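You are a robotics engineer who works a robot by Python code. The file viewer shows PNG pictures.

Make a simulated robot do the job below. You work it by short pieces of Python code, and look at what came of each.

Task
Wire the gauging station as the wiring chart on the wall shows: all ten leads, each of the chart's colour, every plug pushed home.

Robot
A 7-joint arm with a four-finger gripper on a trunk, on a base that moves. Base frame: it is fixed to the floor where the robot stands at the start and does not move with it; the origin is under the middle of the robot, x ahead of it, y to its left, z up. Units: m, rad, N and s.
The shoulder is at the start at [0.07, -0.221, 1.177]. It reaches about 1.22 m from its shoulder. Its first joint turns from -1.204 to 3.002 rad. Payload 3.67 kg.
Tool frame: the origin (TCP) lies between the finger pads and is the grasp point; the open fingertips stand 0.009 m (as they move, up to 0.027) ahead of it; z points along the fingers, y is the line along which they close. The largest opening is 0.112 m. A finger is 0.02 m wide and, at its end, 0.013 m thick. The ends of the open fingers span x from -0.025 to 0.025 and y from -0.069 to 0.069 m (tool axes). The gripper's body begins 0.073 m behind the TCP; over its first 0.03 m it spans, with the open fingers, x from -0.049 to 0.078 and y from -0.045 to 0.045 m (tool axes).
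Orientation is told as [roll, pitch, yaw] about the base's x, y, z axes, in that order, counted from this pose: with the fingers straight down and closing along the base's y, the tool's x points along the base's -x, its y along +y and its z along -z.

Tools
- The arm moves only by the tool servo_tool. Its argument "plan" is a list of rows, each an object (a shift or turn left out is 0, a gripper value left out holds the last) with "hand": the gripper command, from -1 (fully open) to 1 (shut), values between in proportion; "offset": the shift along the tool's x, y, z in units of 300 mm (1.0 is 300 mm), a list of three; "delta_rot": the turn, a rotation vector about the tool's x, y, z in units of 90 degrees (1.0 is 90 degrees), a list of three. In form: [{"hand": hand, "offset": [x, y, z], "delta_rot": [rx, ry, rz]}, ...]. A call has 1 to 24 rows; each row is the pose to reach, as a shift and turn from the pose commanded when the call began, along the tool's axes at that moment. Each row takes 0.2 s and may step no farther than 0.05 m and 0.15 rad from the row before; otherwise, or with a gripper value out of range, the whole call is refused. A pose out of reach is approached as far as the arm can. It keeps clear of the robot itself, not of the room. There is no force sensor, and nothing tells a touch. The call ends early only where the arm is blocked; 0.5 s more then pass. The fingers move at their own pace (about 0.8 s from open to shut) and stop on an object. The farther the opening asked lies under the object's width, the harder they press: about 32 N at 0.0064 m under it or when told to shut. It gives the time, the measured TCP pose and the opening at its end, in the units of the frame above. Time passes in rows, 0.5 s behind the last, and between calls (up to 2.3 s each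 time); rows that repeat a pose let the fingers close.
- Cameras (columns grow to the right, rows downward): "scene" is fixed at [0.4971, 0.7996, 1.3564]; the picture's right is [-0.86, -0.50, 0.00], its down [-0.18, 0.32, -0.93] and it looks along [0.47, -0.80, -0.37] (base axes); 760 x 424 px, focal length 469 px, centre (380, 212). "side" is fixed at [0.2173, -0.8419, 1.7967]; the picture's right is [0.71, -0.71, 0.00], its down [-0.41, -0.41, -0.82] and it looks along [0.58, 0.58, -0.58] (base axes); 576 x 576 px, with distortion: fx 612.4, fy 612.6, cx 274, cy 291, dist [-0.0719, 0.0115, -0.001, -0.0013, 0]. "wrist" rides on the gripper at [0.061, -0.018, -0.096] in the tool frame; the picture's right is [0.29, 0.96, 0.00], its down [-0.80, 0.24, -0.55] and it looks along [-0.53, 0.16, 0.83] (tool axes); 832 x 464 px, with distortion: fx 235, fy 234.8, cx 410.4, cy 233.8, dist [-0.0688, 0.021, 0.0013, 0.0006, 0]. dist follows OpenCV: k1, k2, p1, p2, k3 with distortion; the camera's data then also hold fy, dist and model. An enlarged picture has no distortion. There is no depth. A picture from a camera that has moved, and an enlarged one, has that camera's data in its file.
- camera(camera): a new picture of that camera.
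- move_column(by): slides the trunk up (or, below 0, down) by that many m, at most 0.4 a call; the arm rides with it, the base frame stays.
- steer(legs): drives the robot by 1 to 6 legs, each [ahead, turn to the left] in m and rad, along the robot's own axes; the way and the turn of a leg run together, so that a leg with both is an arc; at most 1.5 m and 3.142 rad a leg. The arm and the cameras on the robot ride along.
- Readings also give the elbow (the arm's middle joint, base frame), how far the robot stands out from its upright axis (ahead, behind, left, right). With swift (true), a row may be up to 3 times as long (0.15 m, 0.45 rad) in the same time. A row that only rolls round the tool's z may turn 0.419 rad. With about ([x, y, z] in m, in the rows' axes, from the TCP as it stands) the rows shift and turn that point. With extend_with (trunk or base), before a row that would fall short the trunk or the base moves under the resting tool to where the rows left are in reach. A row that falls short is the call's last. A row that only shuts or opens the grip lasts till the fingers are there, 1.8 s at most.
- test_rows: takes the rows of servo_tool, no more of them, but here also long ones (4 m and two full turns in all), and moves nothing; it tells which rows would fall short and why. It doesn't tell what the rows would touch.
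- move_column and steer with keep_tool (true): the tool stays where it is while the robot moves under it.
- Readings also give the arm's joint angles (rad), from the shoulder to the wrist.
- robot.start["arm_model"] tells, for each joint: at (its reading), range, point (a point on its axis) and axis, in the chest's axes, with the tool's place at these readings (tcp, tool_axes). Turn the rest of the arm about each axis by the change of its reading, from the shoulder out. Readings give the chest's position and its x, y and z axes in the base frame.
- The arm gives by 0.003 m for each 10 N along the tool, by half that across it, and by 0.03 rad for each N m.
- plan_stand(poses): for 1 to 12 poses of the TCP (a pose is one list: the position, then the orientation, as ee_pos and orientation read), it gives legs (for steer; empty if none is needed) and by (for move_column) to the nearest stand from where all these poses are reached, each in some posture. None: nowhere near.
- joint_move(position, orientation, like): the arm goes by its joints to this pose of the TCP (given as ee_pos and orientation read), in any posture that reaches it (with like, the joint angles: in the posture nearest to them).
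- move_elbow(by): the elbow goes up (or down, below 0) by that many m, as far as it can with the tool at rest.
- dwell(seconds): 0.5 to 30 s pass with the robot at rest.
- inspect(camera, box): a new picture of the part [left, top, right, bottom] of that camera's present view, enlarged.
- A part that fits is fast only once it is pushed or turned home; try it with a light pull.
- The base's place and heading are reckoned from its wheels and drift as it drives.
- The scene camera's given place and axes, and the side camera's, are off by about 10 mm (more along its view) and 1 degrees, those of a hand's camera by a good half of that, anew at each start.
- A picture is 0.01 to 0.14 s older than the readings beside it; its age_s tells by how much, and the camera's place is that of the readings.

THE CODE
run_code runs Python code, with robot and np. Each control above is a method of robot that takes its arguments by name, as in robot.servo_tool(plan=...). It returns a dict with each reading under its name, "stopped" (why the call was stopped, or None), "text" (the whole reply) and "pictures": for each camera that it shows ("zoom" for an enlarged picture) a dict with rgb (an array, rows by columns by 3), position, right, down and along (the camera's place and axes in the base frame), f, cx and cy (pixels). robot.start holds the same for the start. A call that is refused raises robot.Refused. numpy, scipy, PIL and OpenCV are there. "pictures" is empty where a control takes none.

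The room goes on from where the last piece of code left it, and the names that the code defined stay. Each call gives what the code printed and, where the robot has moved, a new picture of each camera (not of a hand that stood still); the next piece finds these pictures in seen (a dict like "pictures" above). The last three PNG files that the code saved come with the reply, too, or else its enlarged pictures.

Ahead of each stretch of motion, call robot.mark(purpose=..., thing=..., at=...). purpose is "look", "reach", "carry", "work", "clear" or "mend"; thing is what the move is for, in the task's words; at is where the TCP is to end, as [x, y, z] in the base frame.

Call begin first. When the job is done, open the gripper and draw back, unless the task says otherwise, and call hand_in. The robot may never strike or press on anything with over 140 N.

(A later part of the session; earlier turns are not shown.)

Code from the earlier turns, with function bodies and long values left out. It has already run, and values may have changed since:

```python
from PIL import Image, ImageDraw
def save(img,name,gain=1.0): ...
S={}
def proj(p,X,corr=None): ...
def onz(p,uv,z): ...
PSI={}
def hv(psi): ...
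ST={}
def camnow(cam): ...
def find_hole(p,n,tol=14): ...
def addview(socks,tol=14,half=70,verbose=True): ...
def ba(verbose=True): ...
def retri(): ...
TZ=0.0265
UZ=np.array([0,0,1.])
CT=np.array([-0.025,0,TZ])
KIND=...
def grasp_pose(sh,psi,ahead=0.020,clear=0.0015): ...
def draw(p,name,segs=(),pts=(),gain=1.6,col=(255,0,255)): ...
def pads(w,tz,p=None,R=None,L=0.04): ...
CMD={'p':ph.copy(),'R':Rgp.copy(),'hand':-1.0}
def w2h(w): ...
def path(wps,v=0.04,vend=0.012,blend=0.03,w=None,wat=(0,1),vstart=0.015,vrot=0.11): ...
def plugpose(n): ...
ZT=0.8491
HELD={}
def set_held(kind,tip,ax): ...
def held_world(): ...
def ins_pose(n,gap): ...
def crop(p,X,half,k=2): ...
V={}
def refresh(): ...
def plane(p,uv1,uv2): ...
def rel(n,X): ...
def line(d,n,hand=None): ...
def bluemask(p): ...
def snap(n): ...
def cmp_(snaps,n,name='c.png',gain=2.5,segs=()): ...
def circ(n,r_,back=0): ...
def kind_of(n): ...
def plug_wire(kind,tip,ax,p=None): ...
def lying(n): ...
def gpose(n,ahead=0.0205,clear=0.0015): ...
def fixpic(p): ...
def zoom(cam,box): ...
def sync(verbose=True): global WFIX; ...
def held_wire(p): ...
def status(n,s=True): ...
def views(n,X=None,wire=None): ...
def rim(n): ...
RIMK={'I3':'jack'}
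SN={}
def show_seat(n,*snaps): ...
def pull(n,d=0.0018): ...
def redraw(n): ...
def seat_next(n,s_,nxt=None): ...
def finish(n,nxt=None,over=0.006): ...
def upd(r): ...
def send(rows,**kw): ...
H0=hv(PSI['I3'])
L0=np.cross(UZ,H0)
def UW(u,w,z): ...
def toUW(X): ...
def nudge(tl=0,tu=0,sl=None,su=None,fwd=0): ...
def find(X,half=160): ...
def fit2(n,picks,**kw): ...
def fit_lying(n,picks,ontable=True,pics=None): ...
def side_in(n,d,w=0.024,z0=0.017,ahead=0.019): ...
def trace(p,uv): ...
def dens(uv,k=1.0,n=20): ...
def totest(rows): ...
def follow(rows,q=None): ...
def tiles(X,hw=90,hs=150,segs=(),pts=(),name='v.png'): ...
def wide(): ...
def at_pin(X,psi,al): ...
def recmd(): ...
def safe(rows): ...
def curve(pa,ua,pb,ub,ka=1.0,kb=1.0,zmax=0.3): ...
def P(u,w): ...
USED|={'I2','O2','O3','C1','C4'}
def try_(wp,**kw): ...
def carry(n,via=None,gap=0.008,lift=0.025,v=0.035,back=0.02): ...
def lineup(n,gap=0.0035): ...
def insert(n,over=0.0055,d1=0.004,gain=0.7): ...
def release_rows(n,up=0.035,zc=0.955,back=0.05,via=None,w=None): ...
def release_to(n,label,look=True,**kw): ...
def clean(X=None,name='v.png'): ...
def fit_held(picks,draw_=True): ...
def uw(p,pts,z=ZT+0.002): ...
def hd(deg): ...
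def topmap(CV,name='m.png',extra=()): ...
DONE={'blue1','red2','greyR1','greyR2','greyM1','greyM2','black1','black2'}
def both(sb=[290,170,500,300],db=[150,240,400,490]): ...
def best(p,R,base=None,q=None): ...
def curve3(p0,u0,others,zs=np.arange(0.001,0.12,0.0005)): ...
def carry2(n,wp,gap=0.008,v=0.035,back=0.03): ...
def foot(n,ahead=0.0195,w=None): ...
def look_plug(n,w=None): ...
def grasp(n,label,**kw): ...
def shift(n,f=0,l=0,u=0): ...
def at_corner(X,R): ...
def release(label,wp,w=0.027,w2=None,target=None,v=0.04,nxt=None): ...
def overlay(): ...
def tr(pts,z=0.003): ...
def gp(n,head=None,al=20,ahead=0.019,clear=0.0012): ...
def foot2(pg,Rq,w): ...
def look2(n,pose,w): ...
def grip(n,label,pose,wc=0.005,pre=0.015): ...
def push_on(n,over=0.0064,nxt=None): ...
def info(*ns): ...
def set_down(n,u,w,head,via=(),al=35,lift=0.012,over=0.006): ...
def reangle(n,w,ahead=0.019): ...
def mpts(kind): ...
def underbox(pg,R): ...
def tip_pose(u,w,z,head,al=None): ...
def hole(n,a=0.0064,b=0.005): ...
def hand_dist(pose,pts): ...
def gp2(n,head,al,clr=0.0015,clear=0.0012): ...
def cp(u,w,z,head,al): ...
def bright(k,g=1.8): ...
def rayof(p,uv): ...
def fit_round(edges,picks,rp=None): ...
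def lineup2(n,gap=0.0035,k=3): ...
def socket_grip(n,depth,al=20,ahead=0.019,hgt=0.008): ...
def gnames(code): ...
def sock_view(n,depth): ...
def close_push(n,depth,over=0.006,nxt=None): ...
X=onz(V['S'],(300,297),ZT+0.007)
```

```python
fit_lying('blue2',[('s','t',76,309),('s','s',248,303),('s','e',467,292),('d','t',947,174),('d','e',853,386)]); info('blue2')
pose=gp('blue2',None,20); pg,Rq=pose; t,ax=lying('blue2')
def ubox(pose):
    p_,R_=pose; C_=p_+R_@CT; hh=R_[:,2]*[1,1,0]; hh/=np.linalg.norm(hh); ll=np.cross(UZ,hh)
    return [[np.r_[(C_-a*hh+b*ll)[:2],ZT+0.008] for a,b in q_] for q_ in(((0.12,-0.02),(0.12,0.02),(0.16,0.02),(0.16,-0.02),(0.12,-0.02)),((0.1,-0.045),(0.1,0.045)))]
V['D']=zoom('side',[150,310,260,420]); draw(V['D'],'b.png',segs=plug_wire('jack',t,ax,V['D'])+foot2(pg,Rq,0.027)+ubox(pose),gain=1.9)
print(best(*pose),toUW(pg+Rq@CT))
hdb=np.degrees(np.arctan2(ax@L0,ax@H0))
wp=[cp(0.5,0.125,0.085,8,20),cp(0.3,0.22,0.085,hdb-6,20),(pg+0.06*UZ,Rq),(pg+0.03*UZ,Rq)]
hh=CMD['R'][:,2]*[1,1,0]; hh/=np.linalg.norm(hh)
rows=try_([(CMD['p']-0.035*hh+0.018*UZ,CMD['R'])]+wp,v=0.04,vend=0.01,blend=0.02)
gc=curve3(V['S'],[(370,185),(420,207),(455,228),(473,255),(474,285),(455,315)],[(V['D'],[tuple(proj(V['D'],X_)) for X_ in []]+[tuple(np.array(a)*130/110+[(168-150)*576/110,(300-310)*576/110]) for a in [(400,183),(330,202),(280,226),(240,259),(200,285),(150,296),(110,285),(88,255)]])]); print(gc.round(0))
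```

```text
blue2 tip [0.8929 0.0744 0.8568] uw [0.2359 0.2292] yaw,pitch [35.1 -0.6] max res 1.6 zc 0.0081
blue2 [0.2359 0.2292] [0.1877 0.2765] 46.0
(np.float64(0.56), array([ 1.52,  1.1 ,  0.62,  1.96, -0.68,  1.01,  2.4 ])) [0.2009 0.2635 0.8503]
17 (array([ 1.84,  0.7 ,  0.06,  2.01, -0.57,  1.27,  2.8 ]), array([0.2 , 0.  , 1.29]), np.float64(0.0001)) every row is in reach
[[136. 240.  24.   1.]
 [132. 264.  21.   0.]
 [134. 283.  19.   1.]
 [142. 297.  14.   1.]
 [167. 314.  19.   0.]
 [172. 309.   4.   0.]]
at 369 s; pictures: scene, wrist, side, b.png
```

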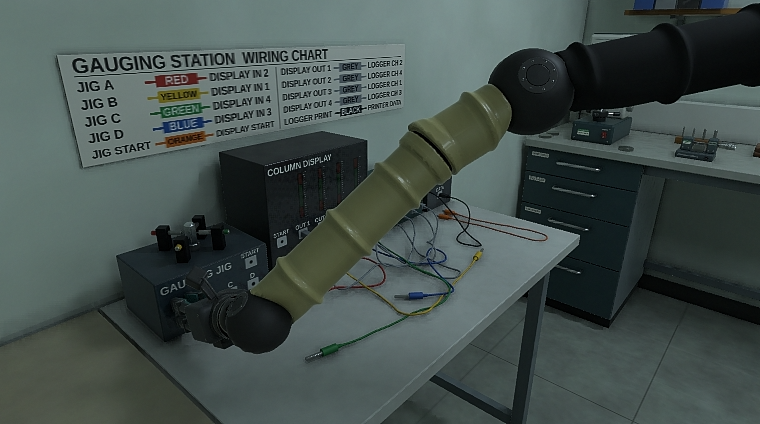

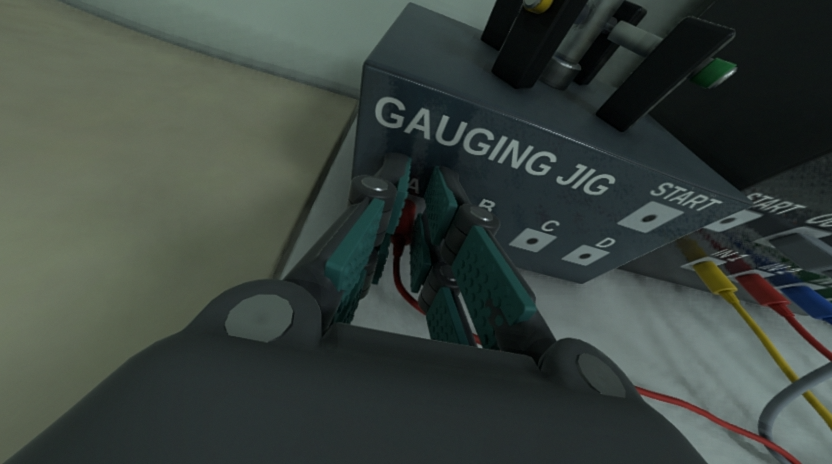

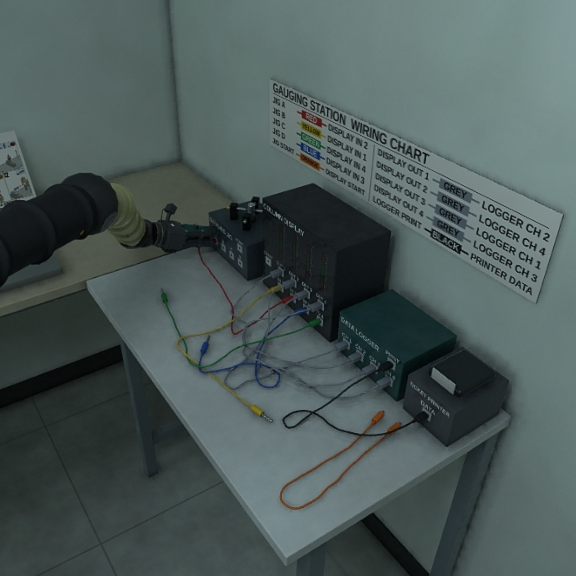

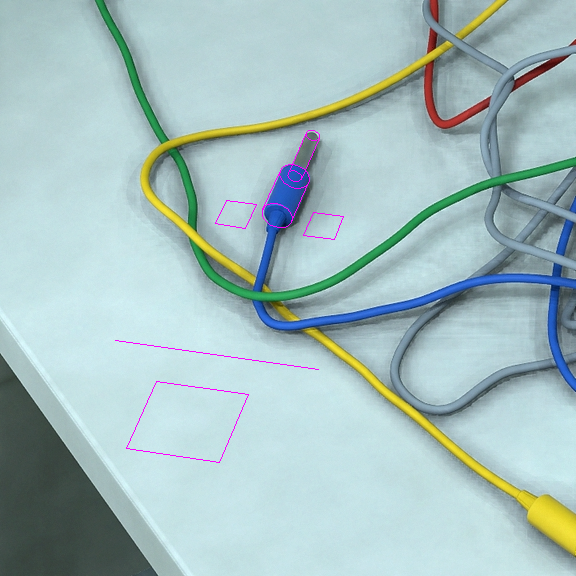

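```python
release('blue lead',wp,w=0.027,target=pg)
look2('blue2',pose,0.027)
sn=snap('JA'); out=Image.new('RGB',(1200,600))
for j,k in enumerate('sd'): out.paste(draw(sn[k],None,segs=rim('JA'),gain=2.4),(600*j,0))
out.save('c.png')
```

```text
t 370.6 w 0.0268 err [ 1.1 -0.1  0.7] [1. 2. 3.] q [1.5 0.1 0.5 0.9 0.8 1.1 2.3] elz 1.3211
t 374.0 w 0.0268 err [ 0.3 -1.2  1.2] [ 2. -5.  3.] q [ 1.8  0.8  0.2  2.  -0.6  1.2  2.7] elz 1.4346
  pnp ['DS', 'JD', 'JC', 'JB'] [ 0.1 -1.4  1.8 -0.2 -0.3 -0.2] res 0.4 true-cmd [ 0.3 -1.6  1.9]
at 374 s; pictures: scene, wrist, side, v.png, c.png
```

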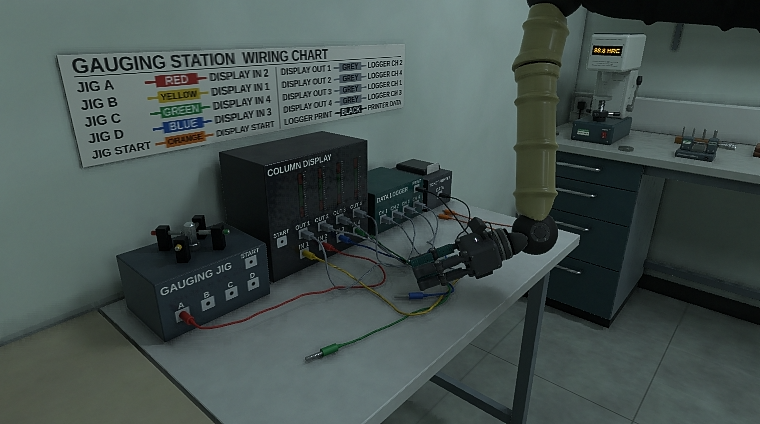

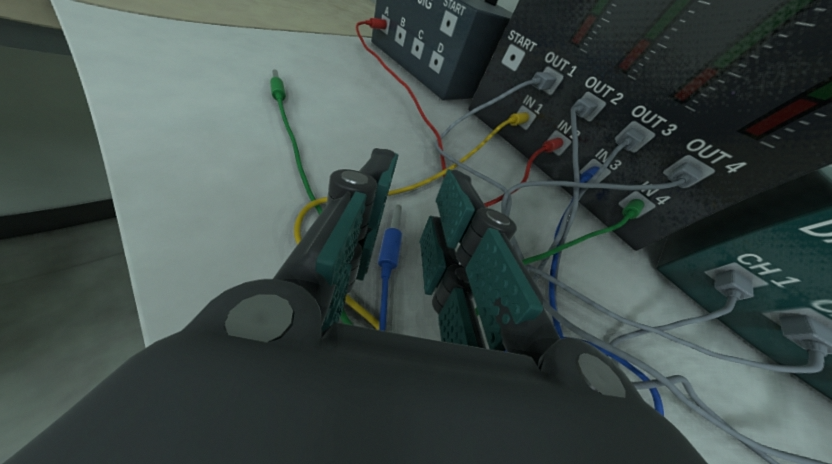

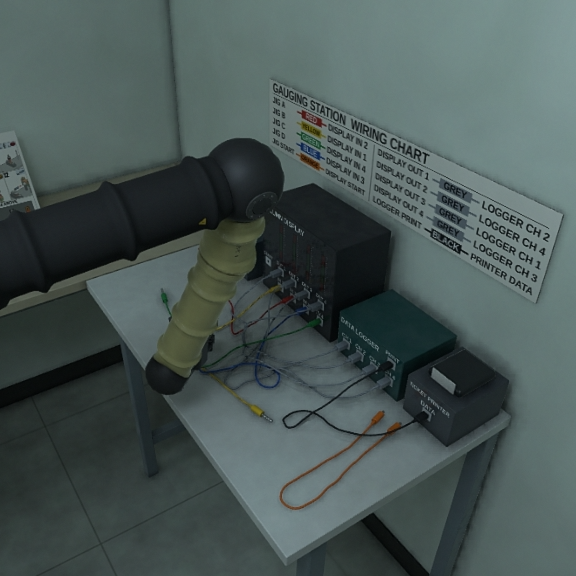

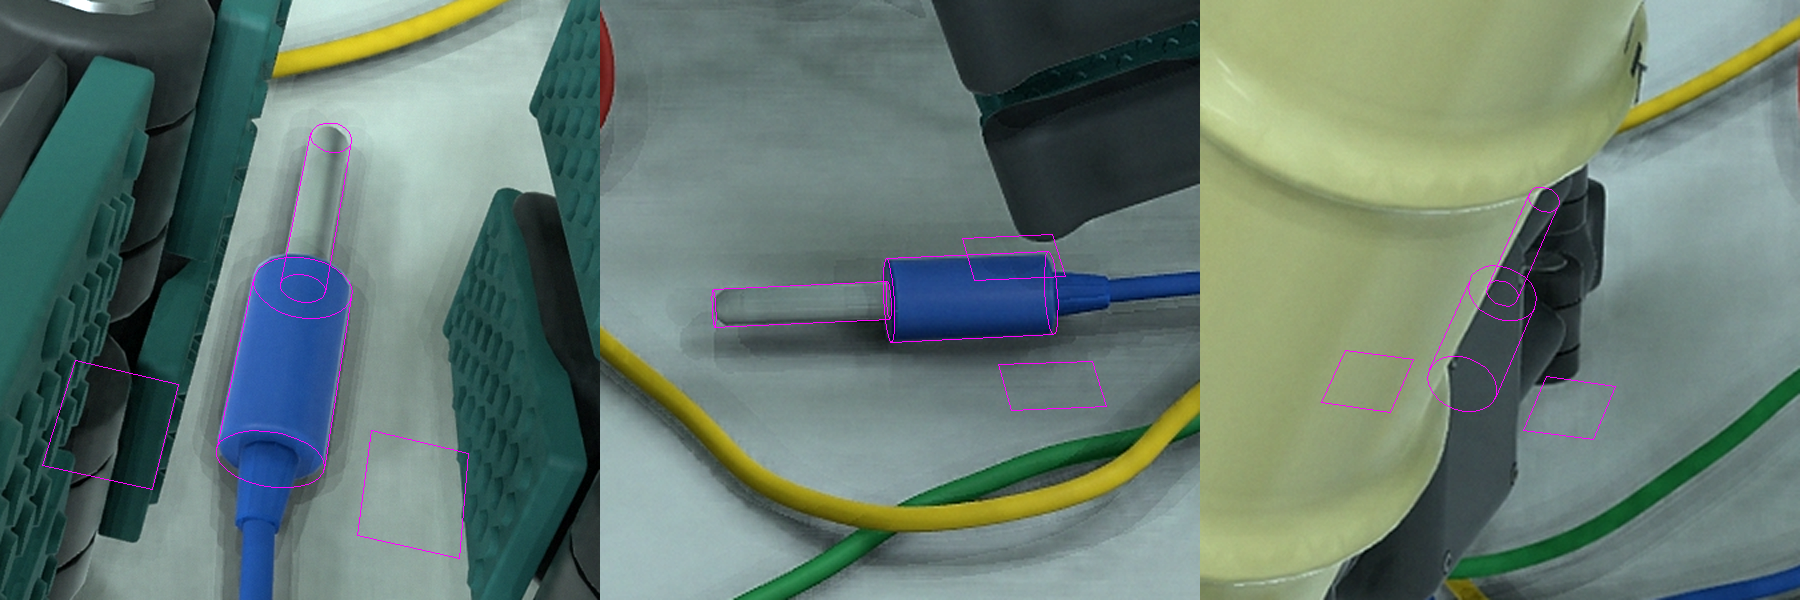

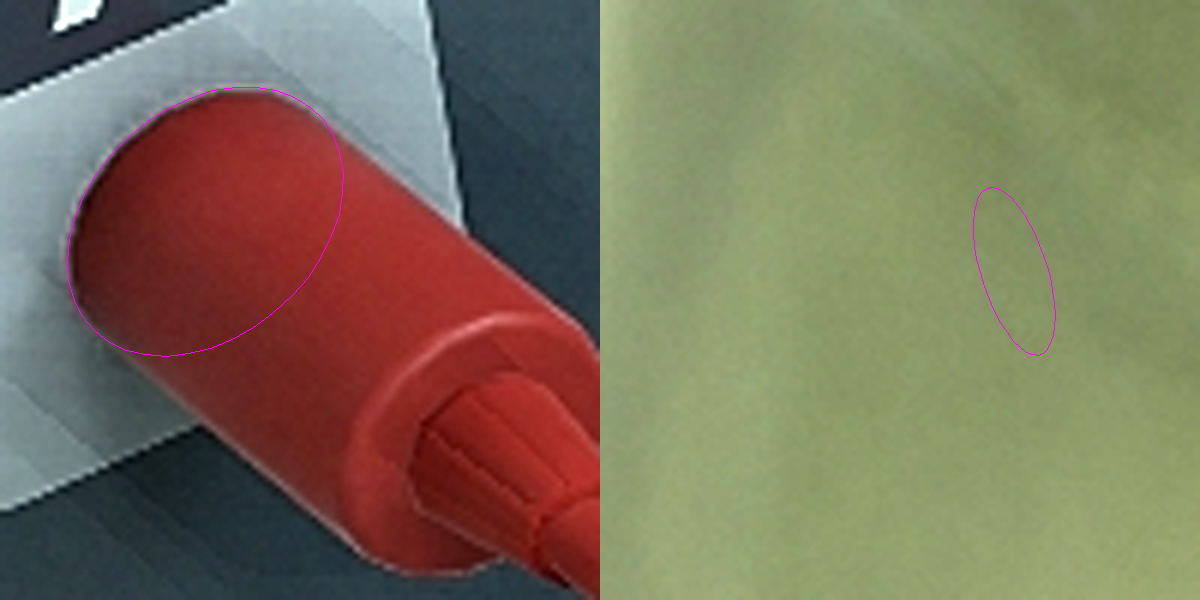

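```python
grip('blue2','blue lead',gp('blue2',None,20,ahead=0.0186,clear=0.001)); overlay()
```

```text
t 375.7 w 0.0139 err [ 0.5 -0.1  1.1] [ 2. -0.  3.] q [ 1.8  0.8  0.2  2.  -0.6  1.2  2.7] elz 1.4083
  pnp ['JD', 'JC'] [-0.1 -0.   0.8  0.2 -0.2  0.1] res 0.6 true-cmd [ 0.7 -1.1  1.5]
  held {'kind': 'jack', 'tip': array([-0.0028,  0.    ,  0.0698]), 'ax': array([0.3318, 0.    , 0.9433]), 'label': 'blue lead'}
  pnp ['JD', 'JC'] [-0.1 -0.   0.8  0.2 -0.2  0.1] res 0.6 true-cmd [ 0.8 -1.1  1.5]
at 376 s; pictures: scene, wrist, side, v.png
```

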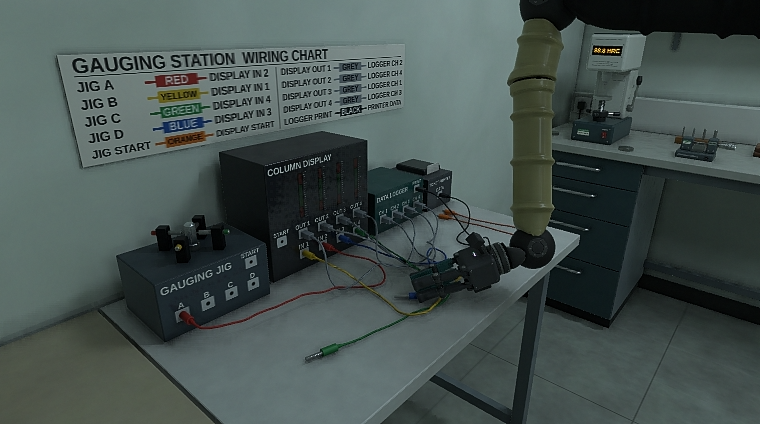

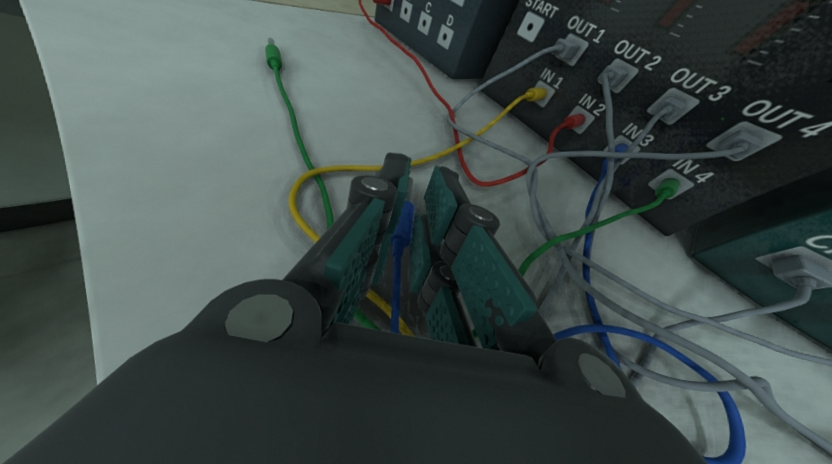

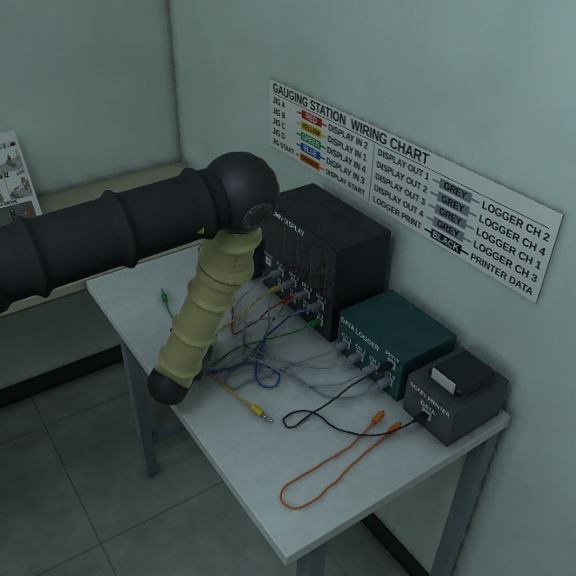

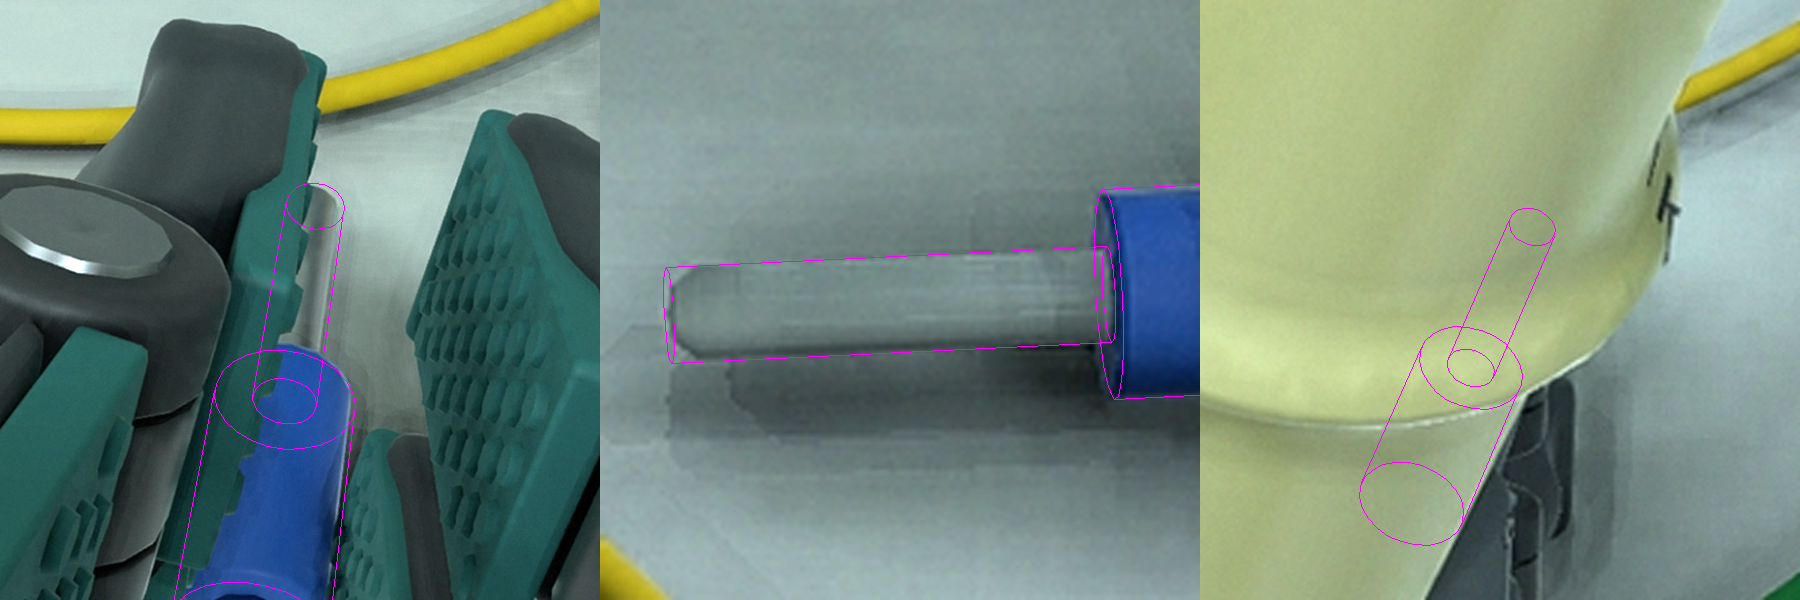

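```python
wp=[(CMD['p']+0.025*UZ+0.006*hv(hd(46)),CMD['R']),tip_pose(0.285,0.20,0.05,44),tip_pose(0.365,0.16,0.057,32),tip_pose(0.412,0.112,0.053,14)]
robot.mark(purpose='carry',thing='blue lead',at=ins_pose('JD',0.004)[0].tolist())
send(safe(path(wp,v=0.028,vend=0.012,blend=0.02)))
both([330,205,490,320],[168,290,308,430]); overlay()
```

```text
t 378.5 w 0.0139 err [ 1.7 -1.   1.4] [ 1.  2. -0.] q [1.7 0.5 0.5 1.6 0.3 1.3 2.5] elz 1.4017
  pnp ['JS', 'JD', 'JC', 'DS'] [-1.7 -0.9  1.7 -0.1 -0.1 -0.1] res 0.9 true-cmd [-0.5 -1.7  1.9]
at 378 s; pictures: scene, wrist, side, a.png, b.png, v.png
```

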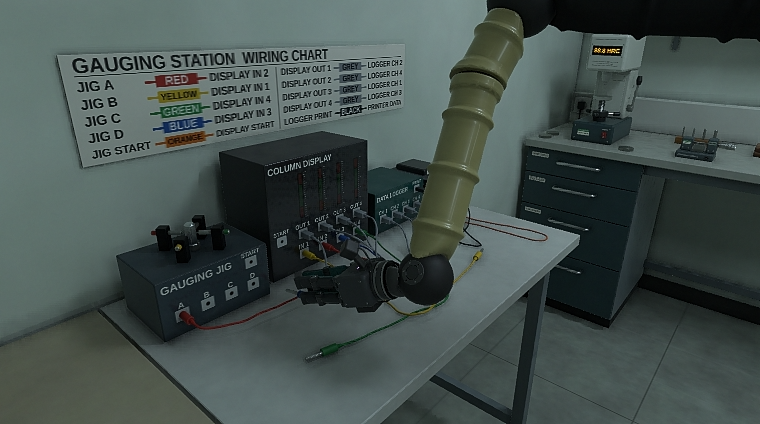

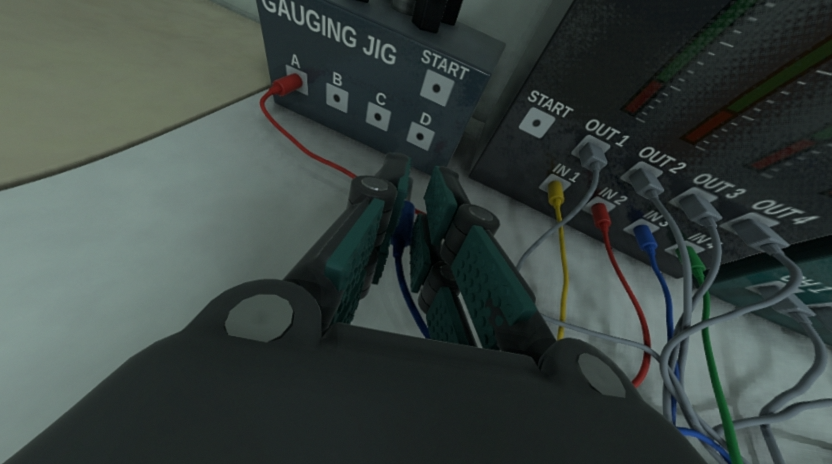

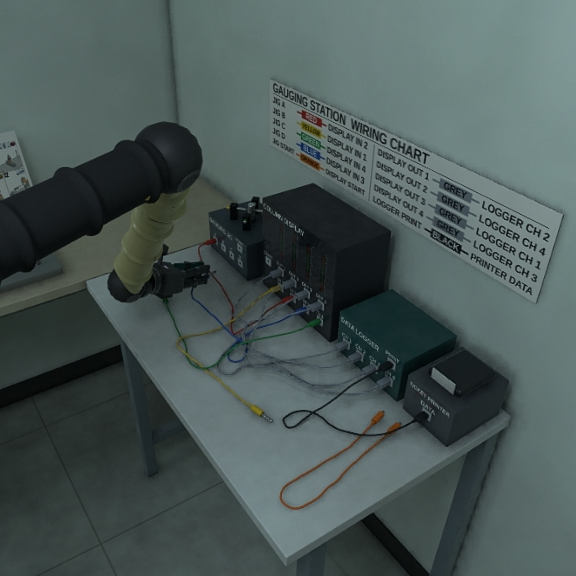

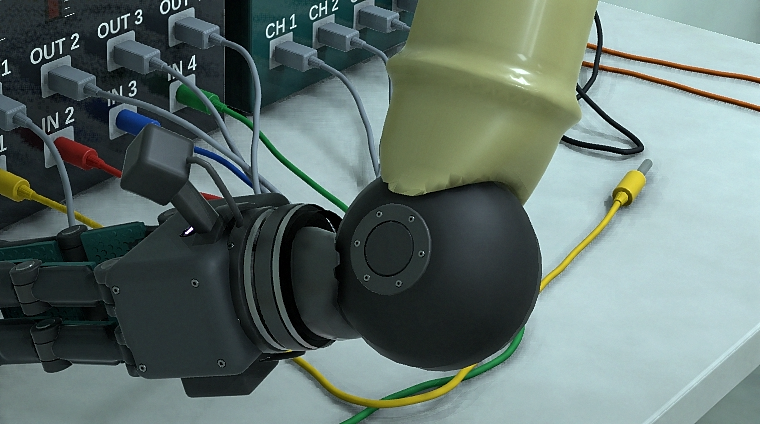

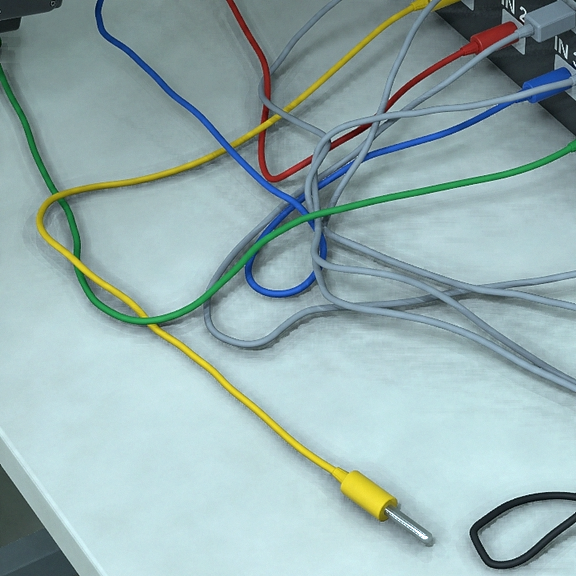

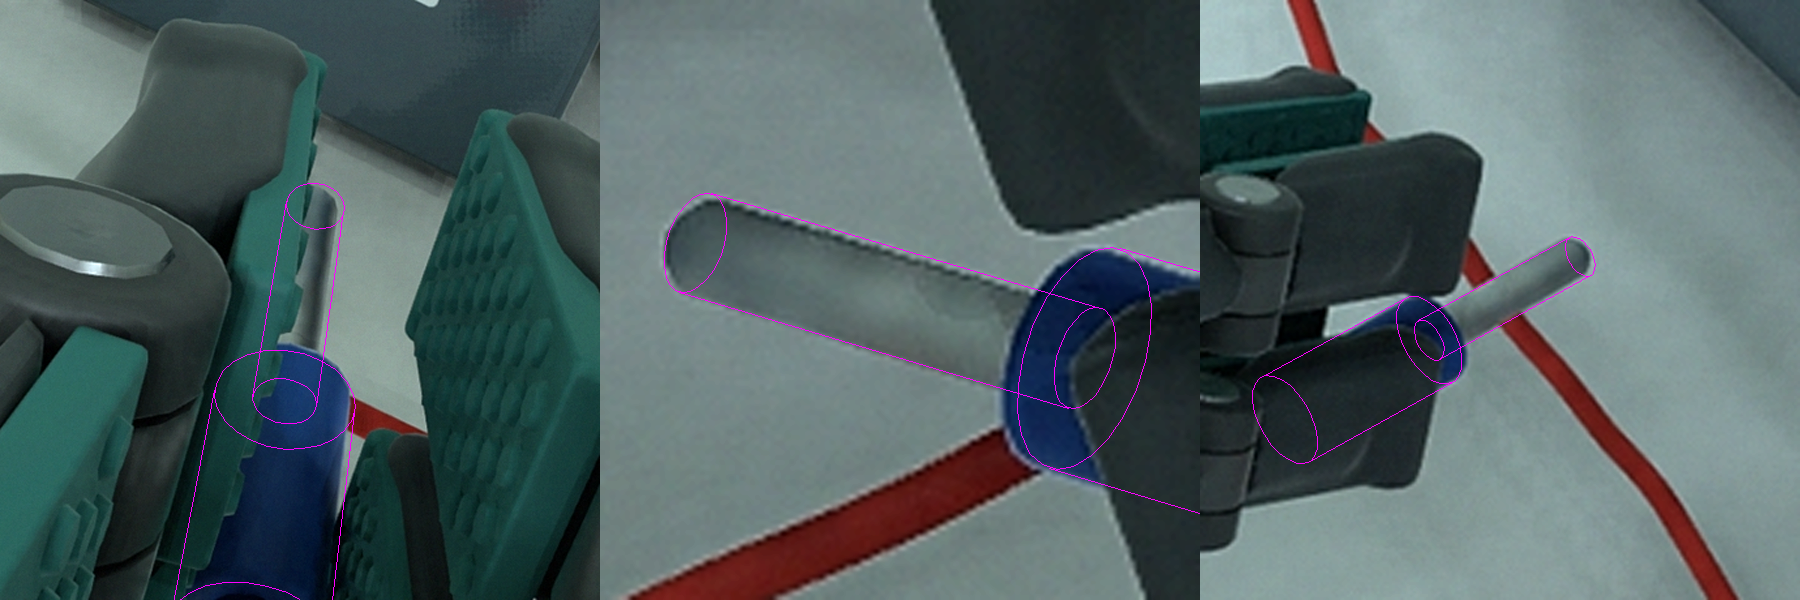

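```python
nudge(tl=0.4,fwd=0.3)
def carry3(n,wp,gap=0.004,v=0.035,back=0.025,lag=(-0.0008,-0.0017,0.0013)):
    pi_,Ri=ins_pose(n,gap); h=hv(PSI[n]); pi_=pi_-(lag[0]*h+lag[1]*np.cross(UZ,h)+lag[2]*UZ)
    robot.mark(purpose='carry',thing=HELD['label'],at=pi_.tolist())
    send(safe(path(wp+[(pi_-back*h,Ri),(pi_,Ri)],v=v,vend=0.005,blend=0.02))); views(n,wire=held_wire); status(n,False)
carry3('JD',[],gap=0.0045,v=0.025)
V['D']=zoom('side',[168,260,308,400]); save(V['D']['rgb'],'b.png',1.9)
```

```text
t 380.4 w 0.0139 err [-0.1  0.2  0.3] [1. 1. 2.] q [1.6 0.4 0.6 1.3 0.6 1.2 2.4] elz 1.355
  pnp ['JC', 'JB', 'DS'] [-1.  -0.6  1.1 -0.4 -0.1 -0.4] res 2.9 true-cmd [-1.8 -1.2  0.7]
  tip in,left,up mm [-5.3  0.3 -0.9] axis left,up deg [ 0.2 -0.2] lag [-1.5 -1.6  0.7]
at 380 s; pictures: scene, wrist, side, v.png, b.png
```

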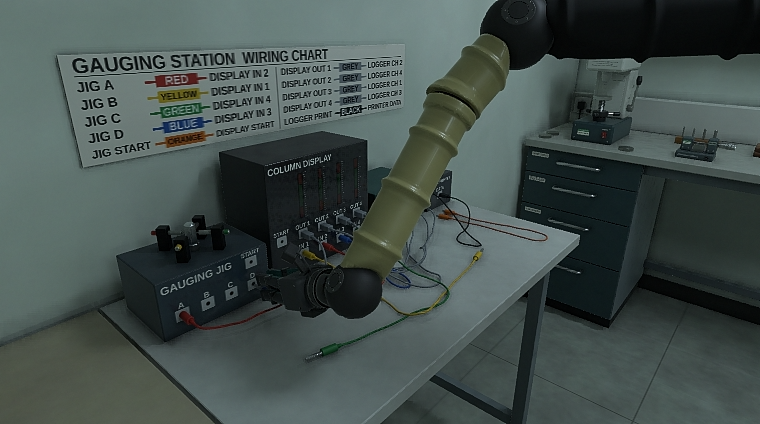

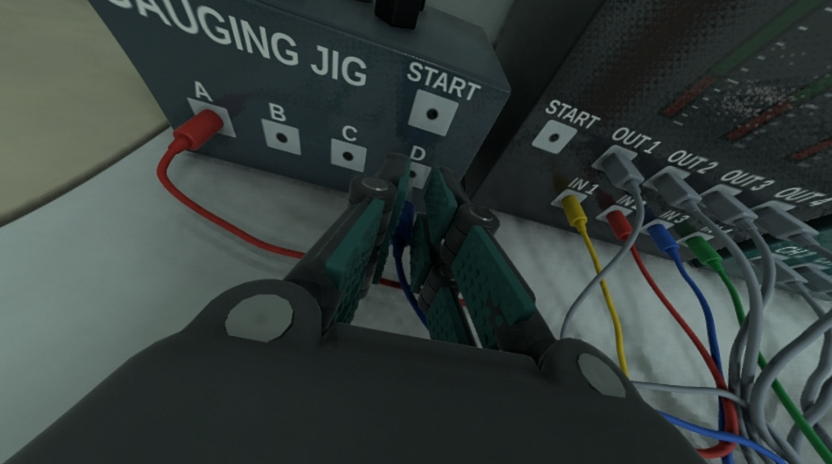

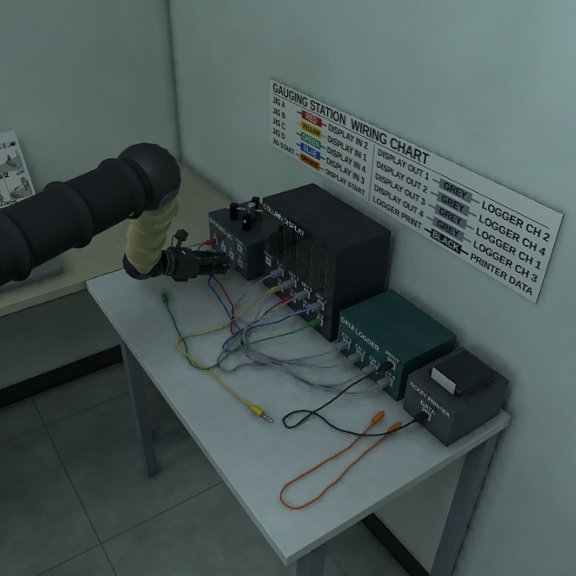

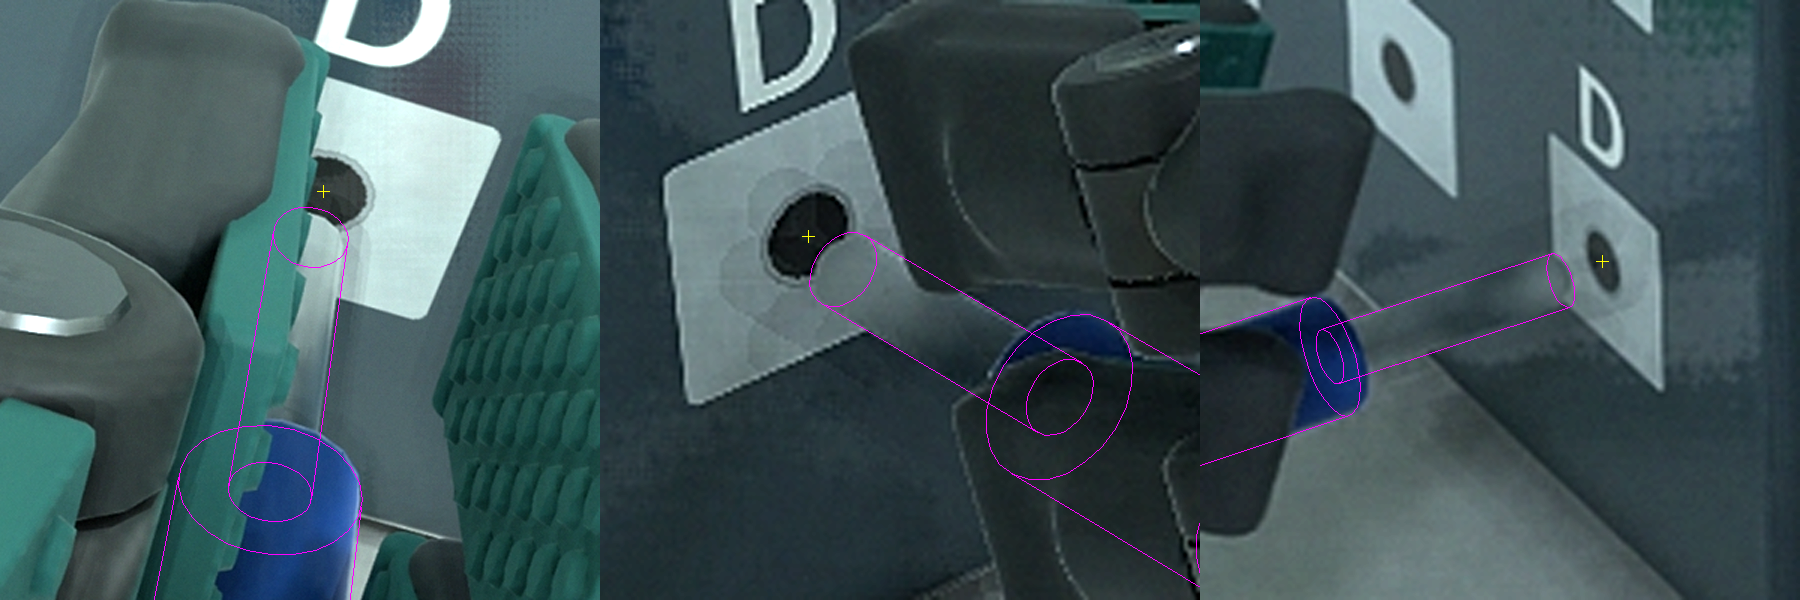

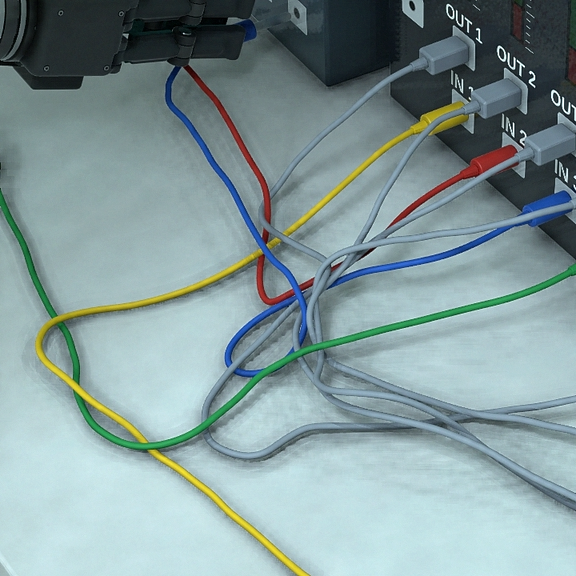

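```python
finish('JD',nxt='green1',over=0.0062); V['D']=zoom('side',[150,270,320,440]); save(V['D']['rgb'],'b.png',1.9)
```

```text
t 381.5 w 0.0139 err [ 0.4  0.8 -0.3] [1. 9. 0.] q [1.6 0.4 0.6 1.3 0.6 1.2 2.4] elz 1.3553
  pnp ['JS', 'JC', 'JB', 'DS'] [-0.2  0.4  1.3  0.   0.2  0.5] res 1.8 true-cmd [-1.8 -0.8  0.6]
  tip in,left,up mm [ 3.8 -0.  -0. ] axis left,up deg [ 0.1 -0.4] lag [-1.6 -1.1  0.6]
t 382.8 w 0.0139 err [-6.   1.8  0.2] [ 0. 14.  2.] q [1.6 0.4 0.6 1.2 0.6 1.2 2.4] elz 1.3484
  pnp ['JB', 'DS'] [-0.4 -0.8  0.2 -1.2  0.2  0.4] res 0.5 true-cmd [-8.   0.9  1. ]
  tip in,left,up mm [29.4  0.2  0. ] axis left,up deg [ 0.  -0.8] lag [-8.1 -0.8  1. ]
t 383.5 w 0.0139 err [ 2.3 -0.2 -0.1] [ 1. -1. -1.] q [1.6 0.4 0.6 1.2 0.6 1.2 2.4] elz 1.3484
  pnp ['JB', 'DS'] [-0.8 -0.5 -0.  -0.1  0.1 -0.1] res 0.1 true-cmd [ 0.4 -1.2  0.8]
  tip in,left,up mm [29.4  0.2  0.7] axis left,up deg [0.3 0. ] lag [ 0.6 -1.1  0.8]
at 384 s; pictures: scene, wrist, side, c.png, b.png
```

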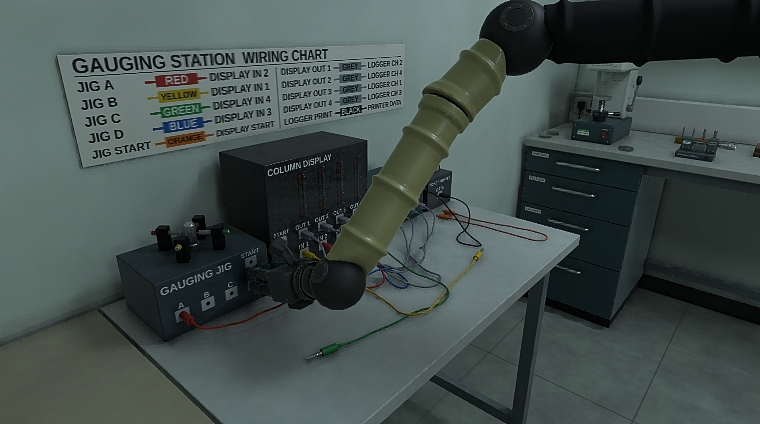

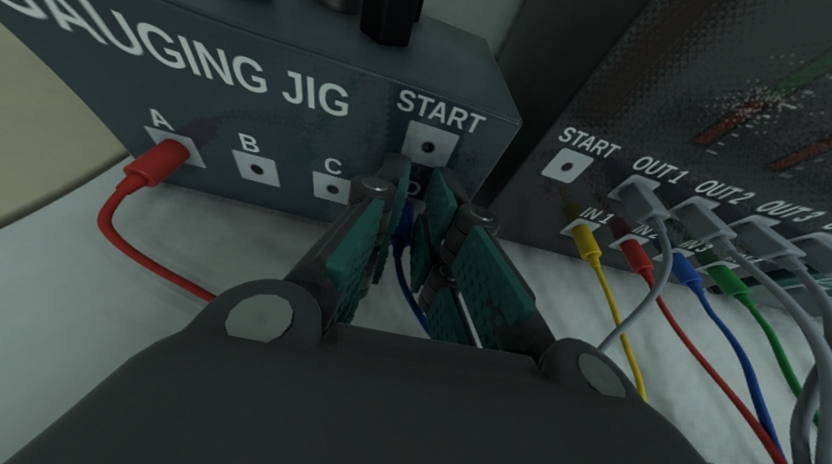

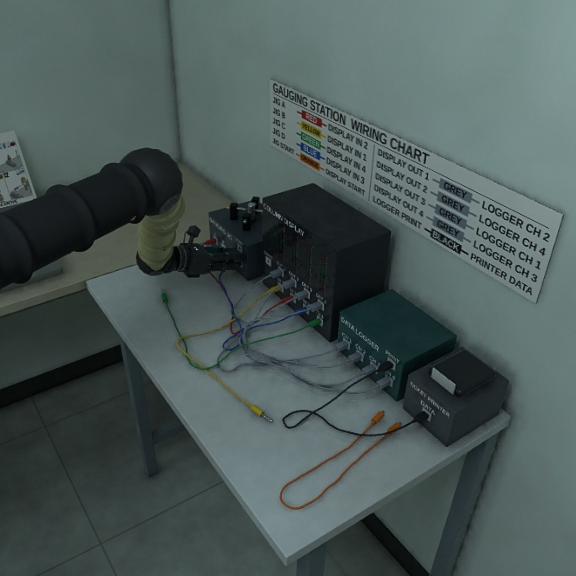

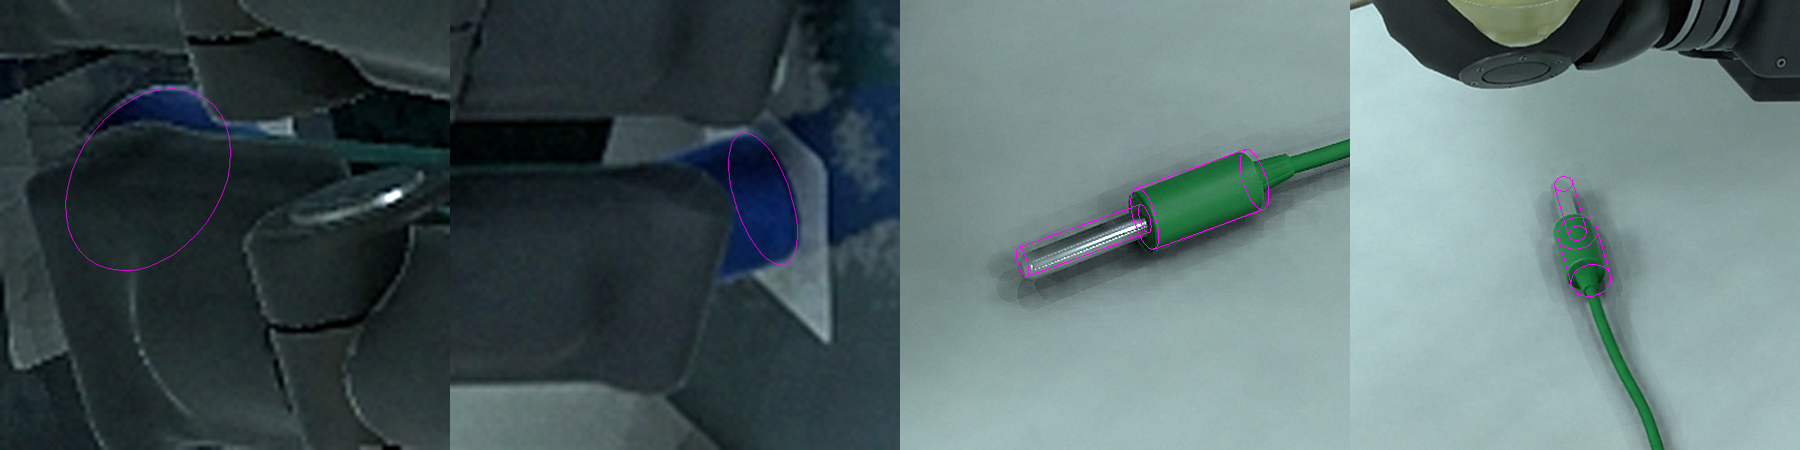

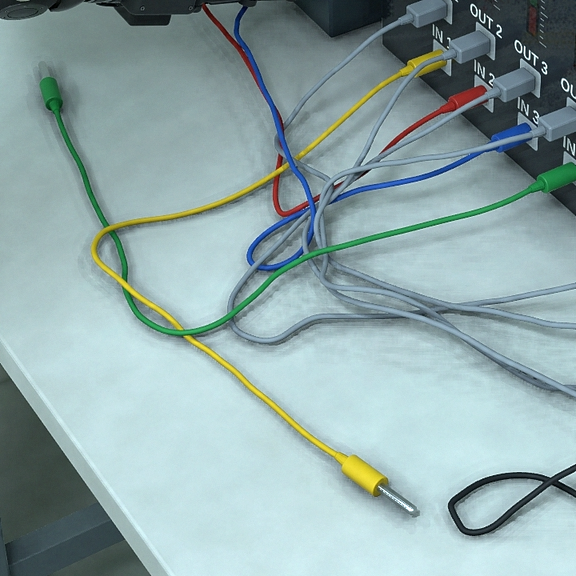

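```python
DONE.add('blue2') if isinstance(DONE,set) else DONE.append('blue2')
info('green1'); pose=gp('green1',None,21.5,ahead=0.0197); pg,Rq=pose; t,ax=lying('green1')
draw(V['D'],'b.png',segs=plug_wire('jack',t,ax,V['D'])+foot2(pg,Rq,0.027)+ubox(pose),gain=1.9); print(best(*pose))
wp=[cp(0.425,0.16,0.08,28,20.5),(pg+0.06*UZ-0.015*L0*0,Rq),(pg+0.03*UZ,Rq)]
hh=CMD['R'][:,2]*[1,1,0]; hh/=np.linalg.norm(hh)
rows=try_([(CMD['p']-0.035*hh+0.018*UZ,CMD['R'])]+wp,v=0.04,vend=0.01,blend=0.02)
if rows is not None and follow(rows)[1][0]>0.1:
    release('green lead',wp,w=0.027,target=pg); look2('green1',pose,0.027)
```

```text
green1 [0.4773 0.2402] [0.4124 0.2587] 74.0
(np.float64(0.91), array([ 0.93,  0.96,  1.62,  1.6 , -0.78,  0.2 ,  2.03]))
19 (array([ 1.69,  0.71,  0.49,  1.65, -1.01,  0.68,  2.85]), array([0.15, 0.  , 1.36]), np.float64(0.0001)) every row is in reach
t 384.9 w 0.0266 err [0.3 0.1 0.5] [ 2. -1.  3.] q [1.6 0.4 0.6 1.3 0.6 1.2 2.4] elz 1.3689
t 388.6 w 0.0266 err [-0.2 -0.  -0.9] [-1. -2. -0.] q [ 1.7  0.8  0.6  1.7 -1.   0.6  2.8] elz 1.3767
  pnp ['JS', 'JC', 'JB'] [-1.9 -0.8  0.1 -0.1  0.2  0. ] res 0.6 true-cmd [ 0.2 -1.9 -0. ]
at 389 s; pictures: scene, wrist, side, b.png, v.png
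```

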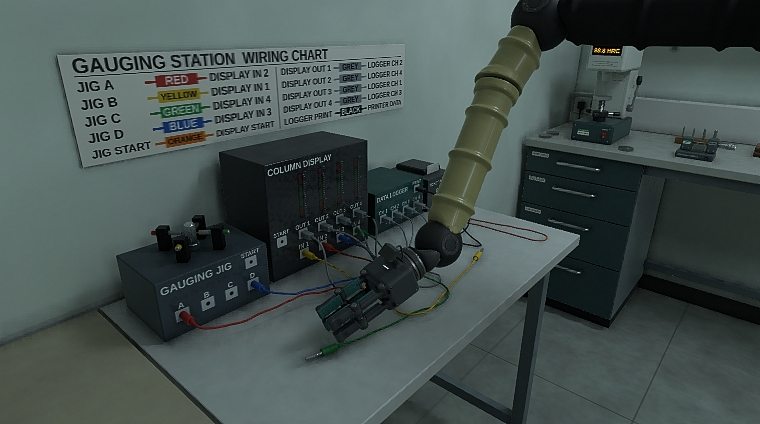

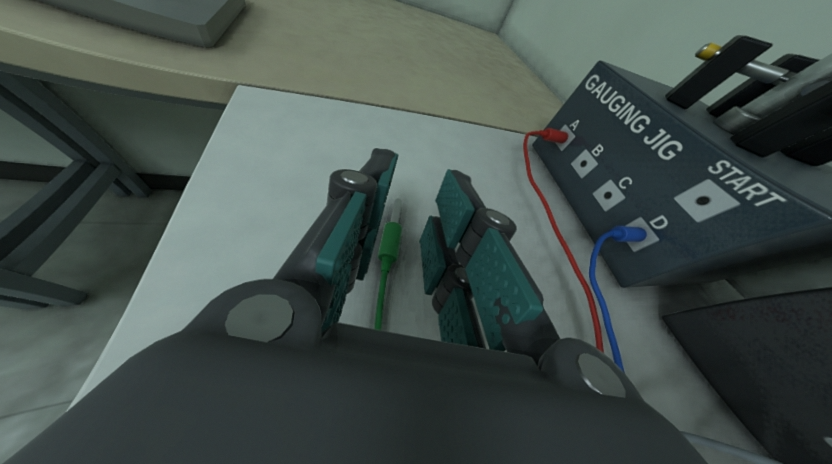

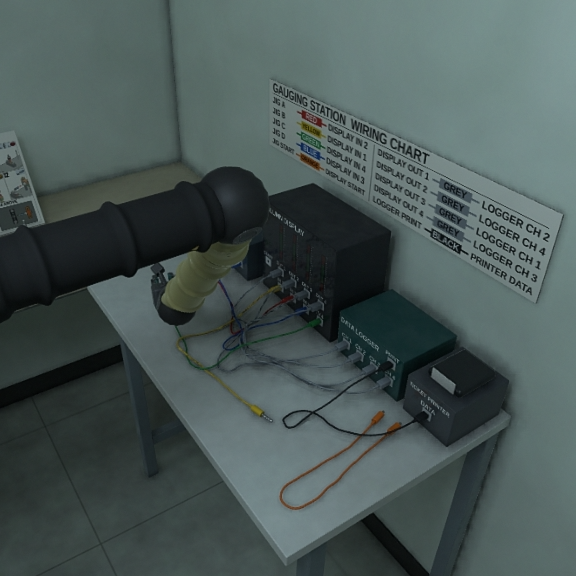

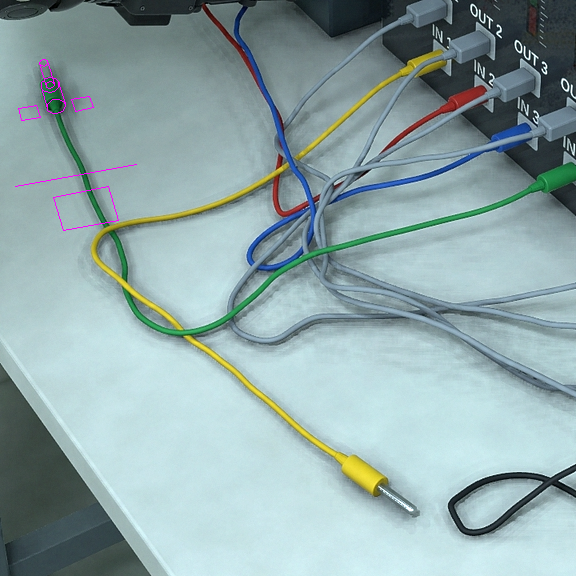

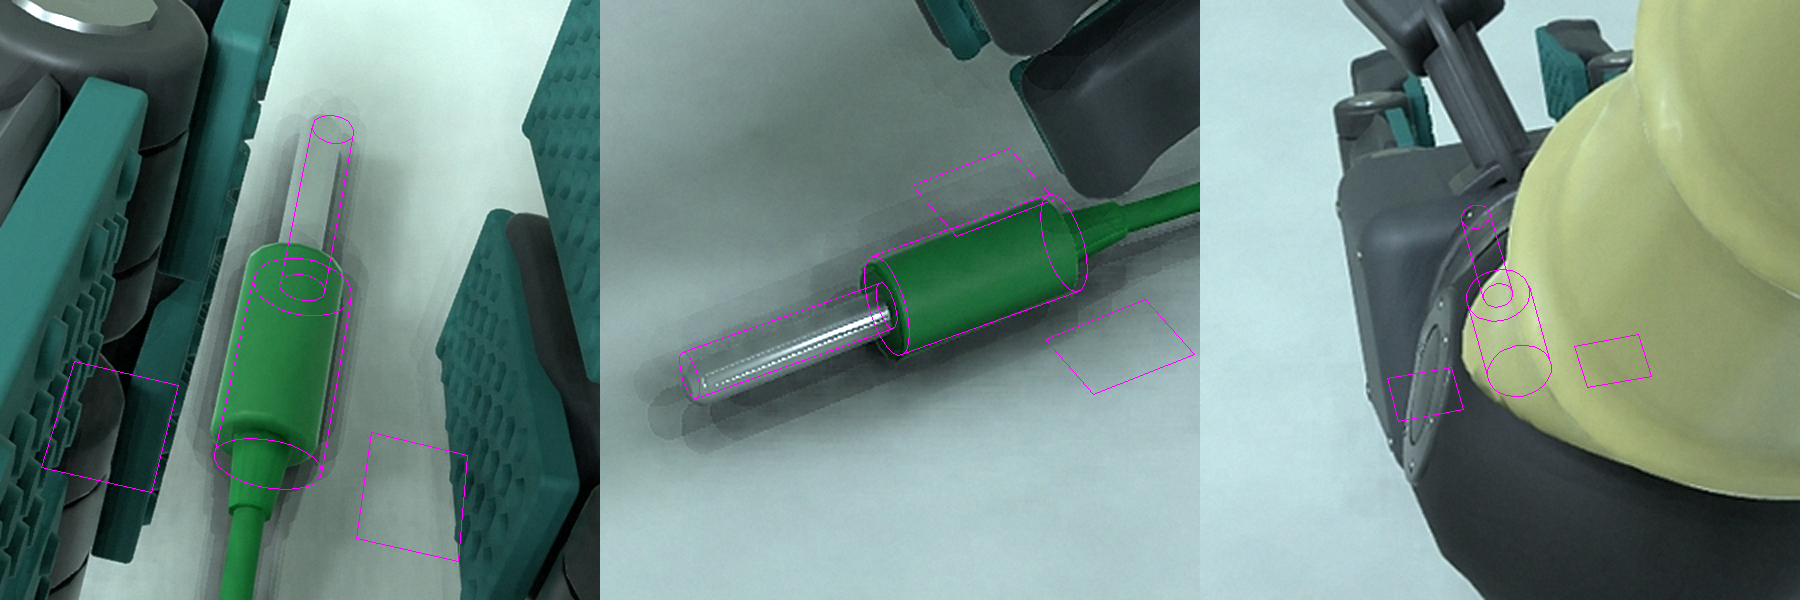

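```python
shift('green1',f=1.7,l=1.1,u=0.3)
grip('green1','green lead',gp('green1',None,21,ahead=0.0193,clear=0.0012)); overlay()
```

```text
t 390.1 w 0.0139 err [-0.2  0.2  0.9] [ 5.  1. -0.] q [ 1.6  0.8  0.6  1.6 -1.   0.6  2.8] elz 1.3509
  pnp ['JS', 'JC', 'JB'] [-1.6 -0.7  0.9  0.1 -0.1  0. ] res 0.8 true-cmd [ 0.2 -1.9  1.8]
  held {'kind': 'jack', 'tip': array([-0.0019,  0.    ,  0.0713]), 'ax': array([0.3866, 0.    , 0.9222]), 'label': 'green lead'}
  pnp ['JS', 'JC', 'JB'] [-1.6 -0.7  0.9  0.2 -0.1 -0. ] res 1.0 true-cmd [ 0.2 -1.9  1.8]
at 390 s; pictures: scene, wrist, side, v.png
```

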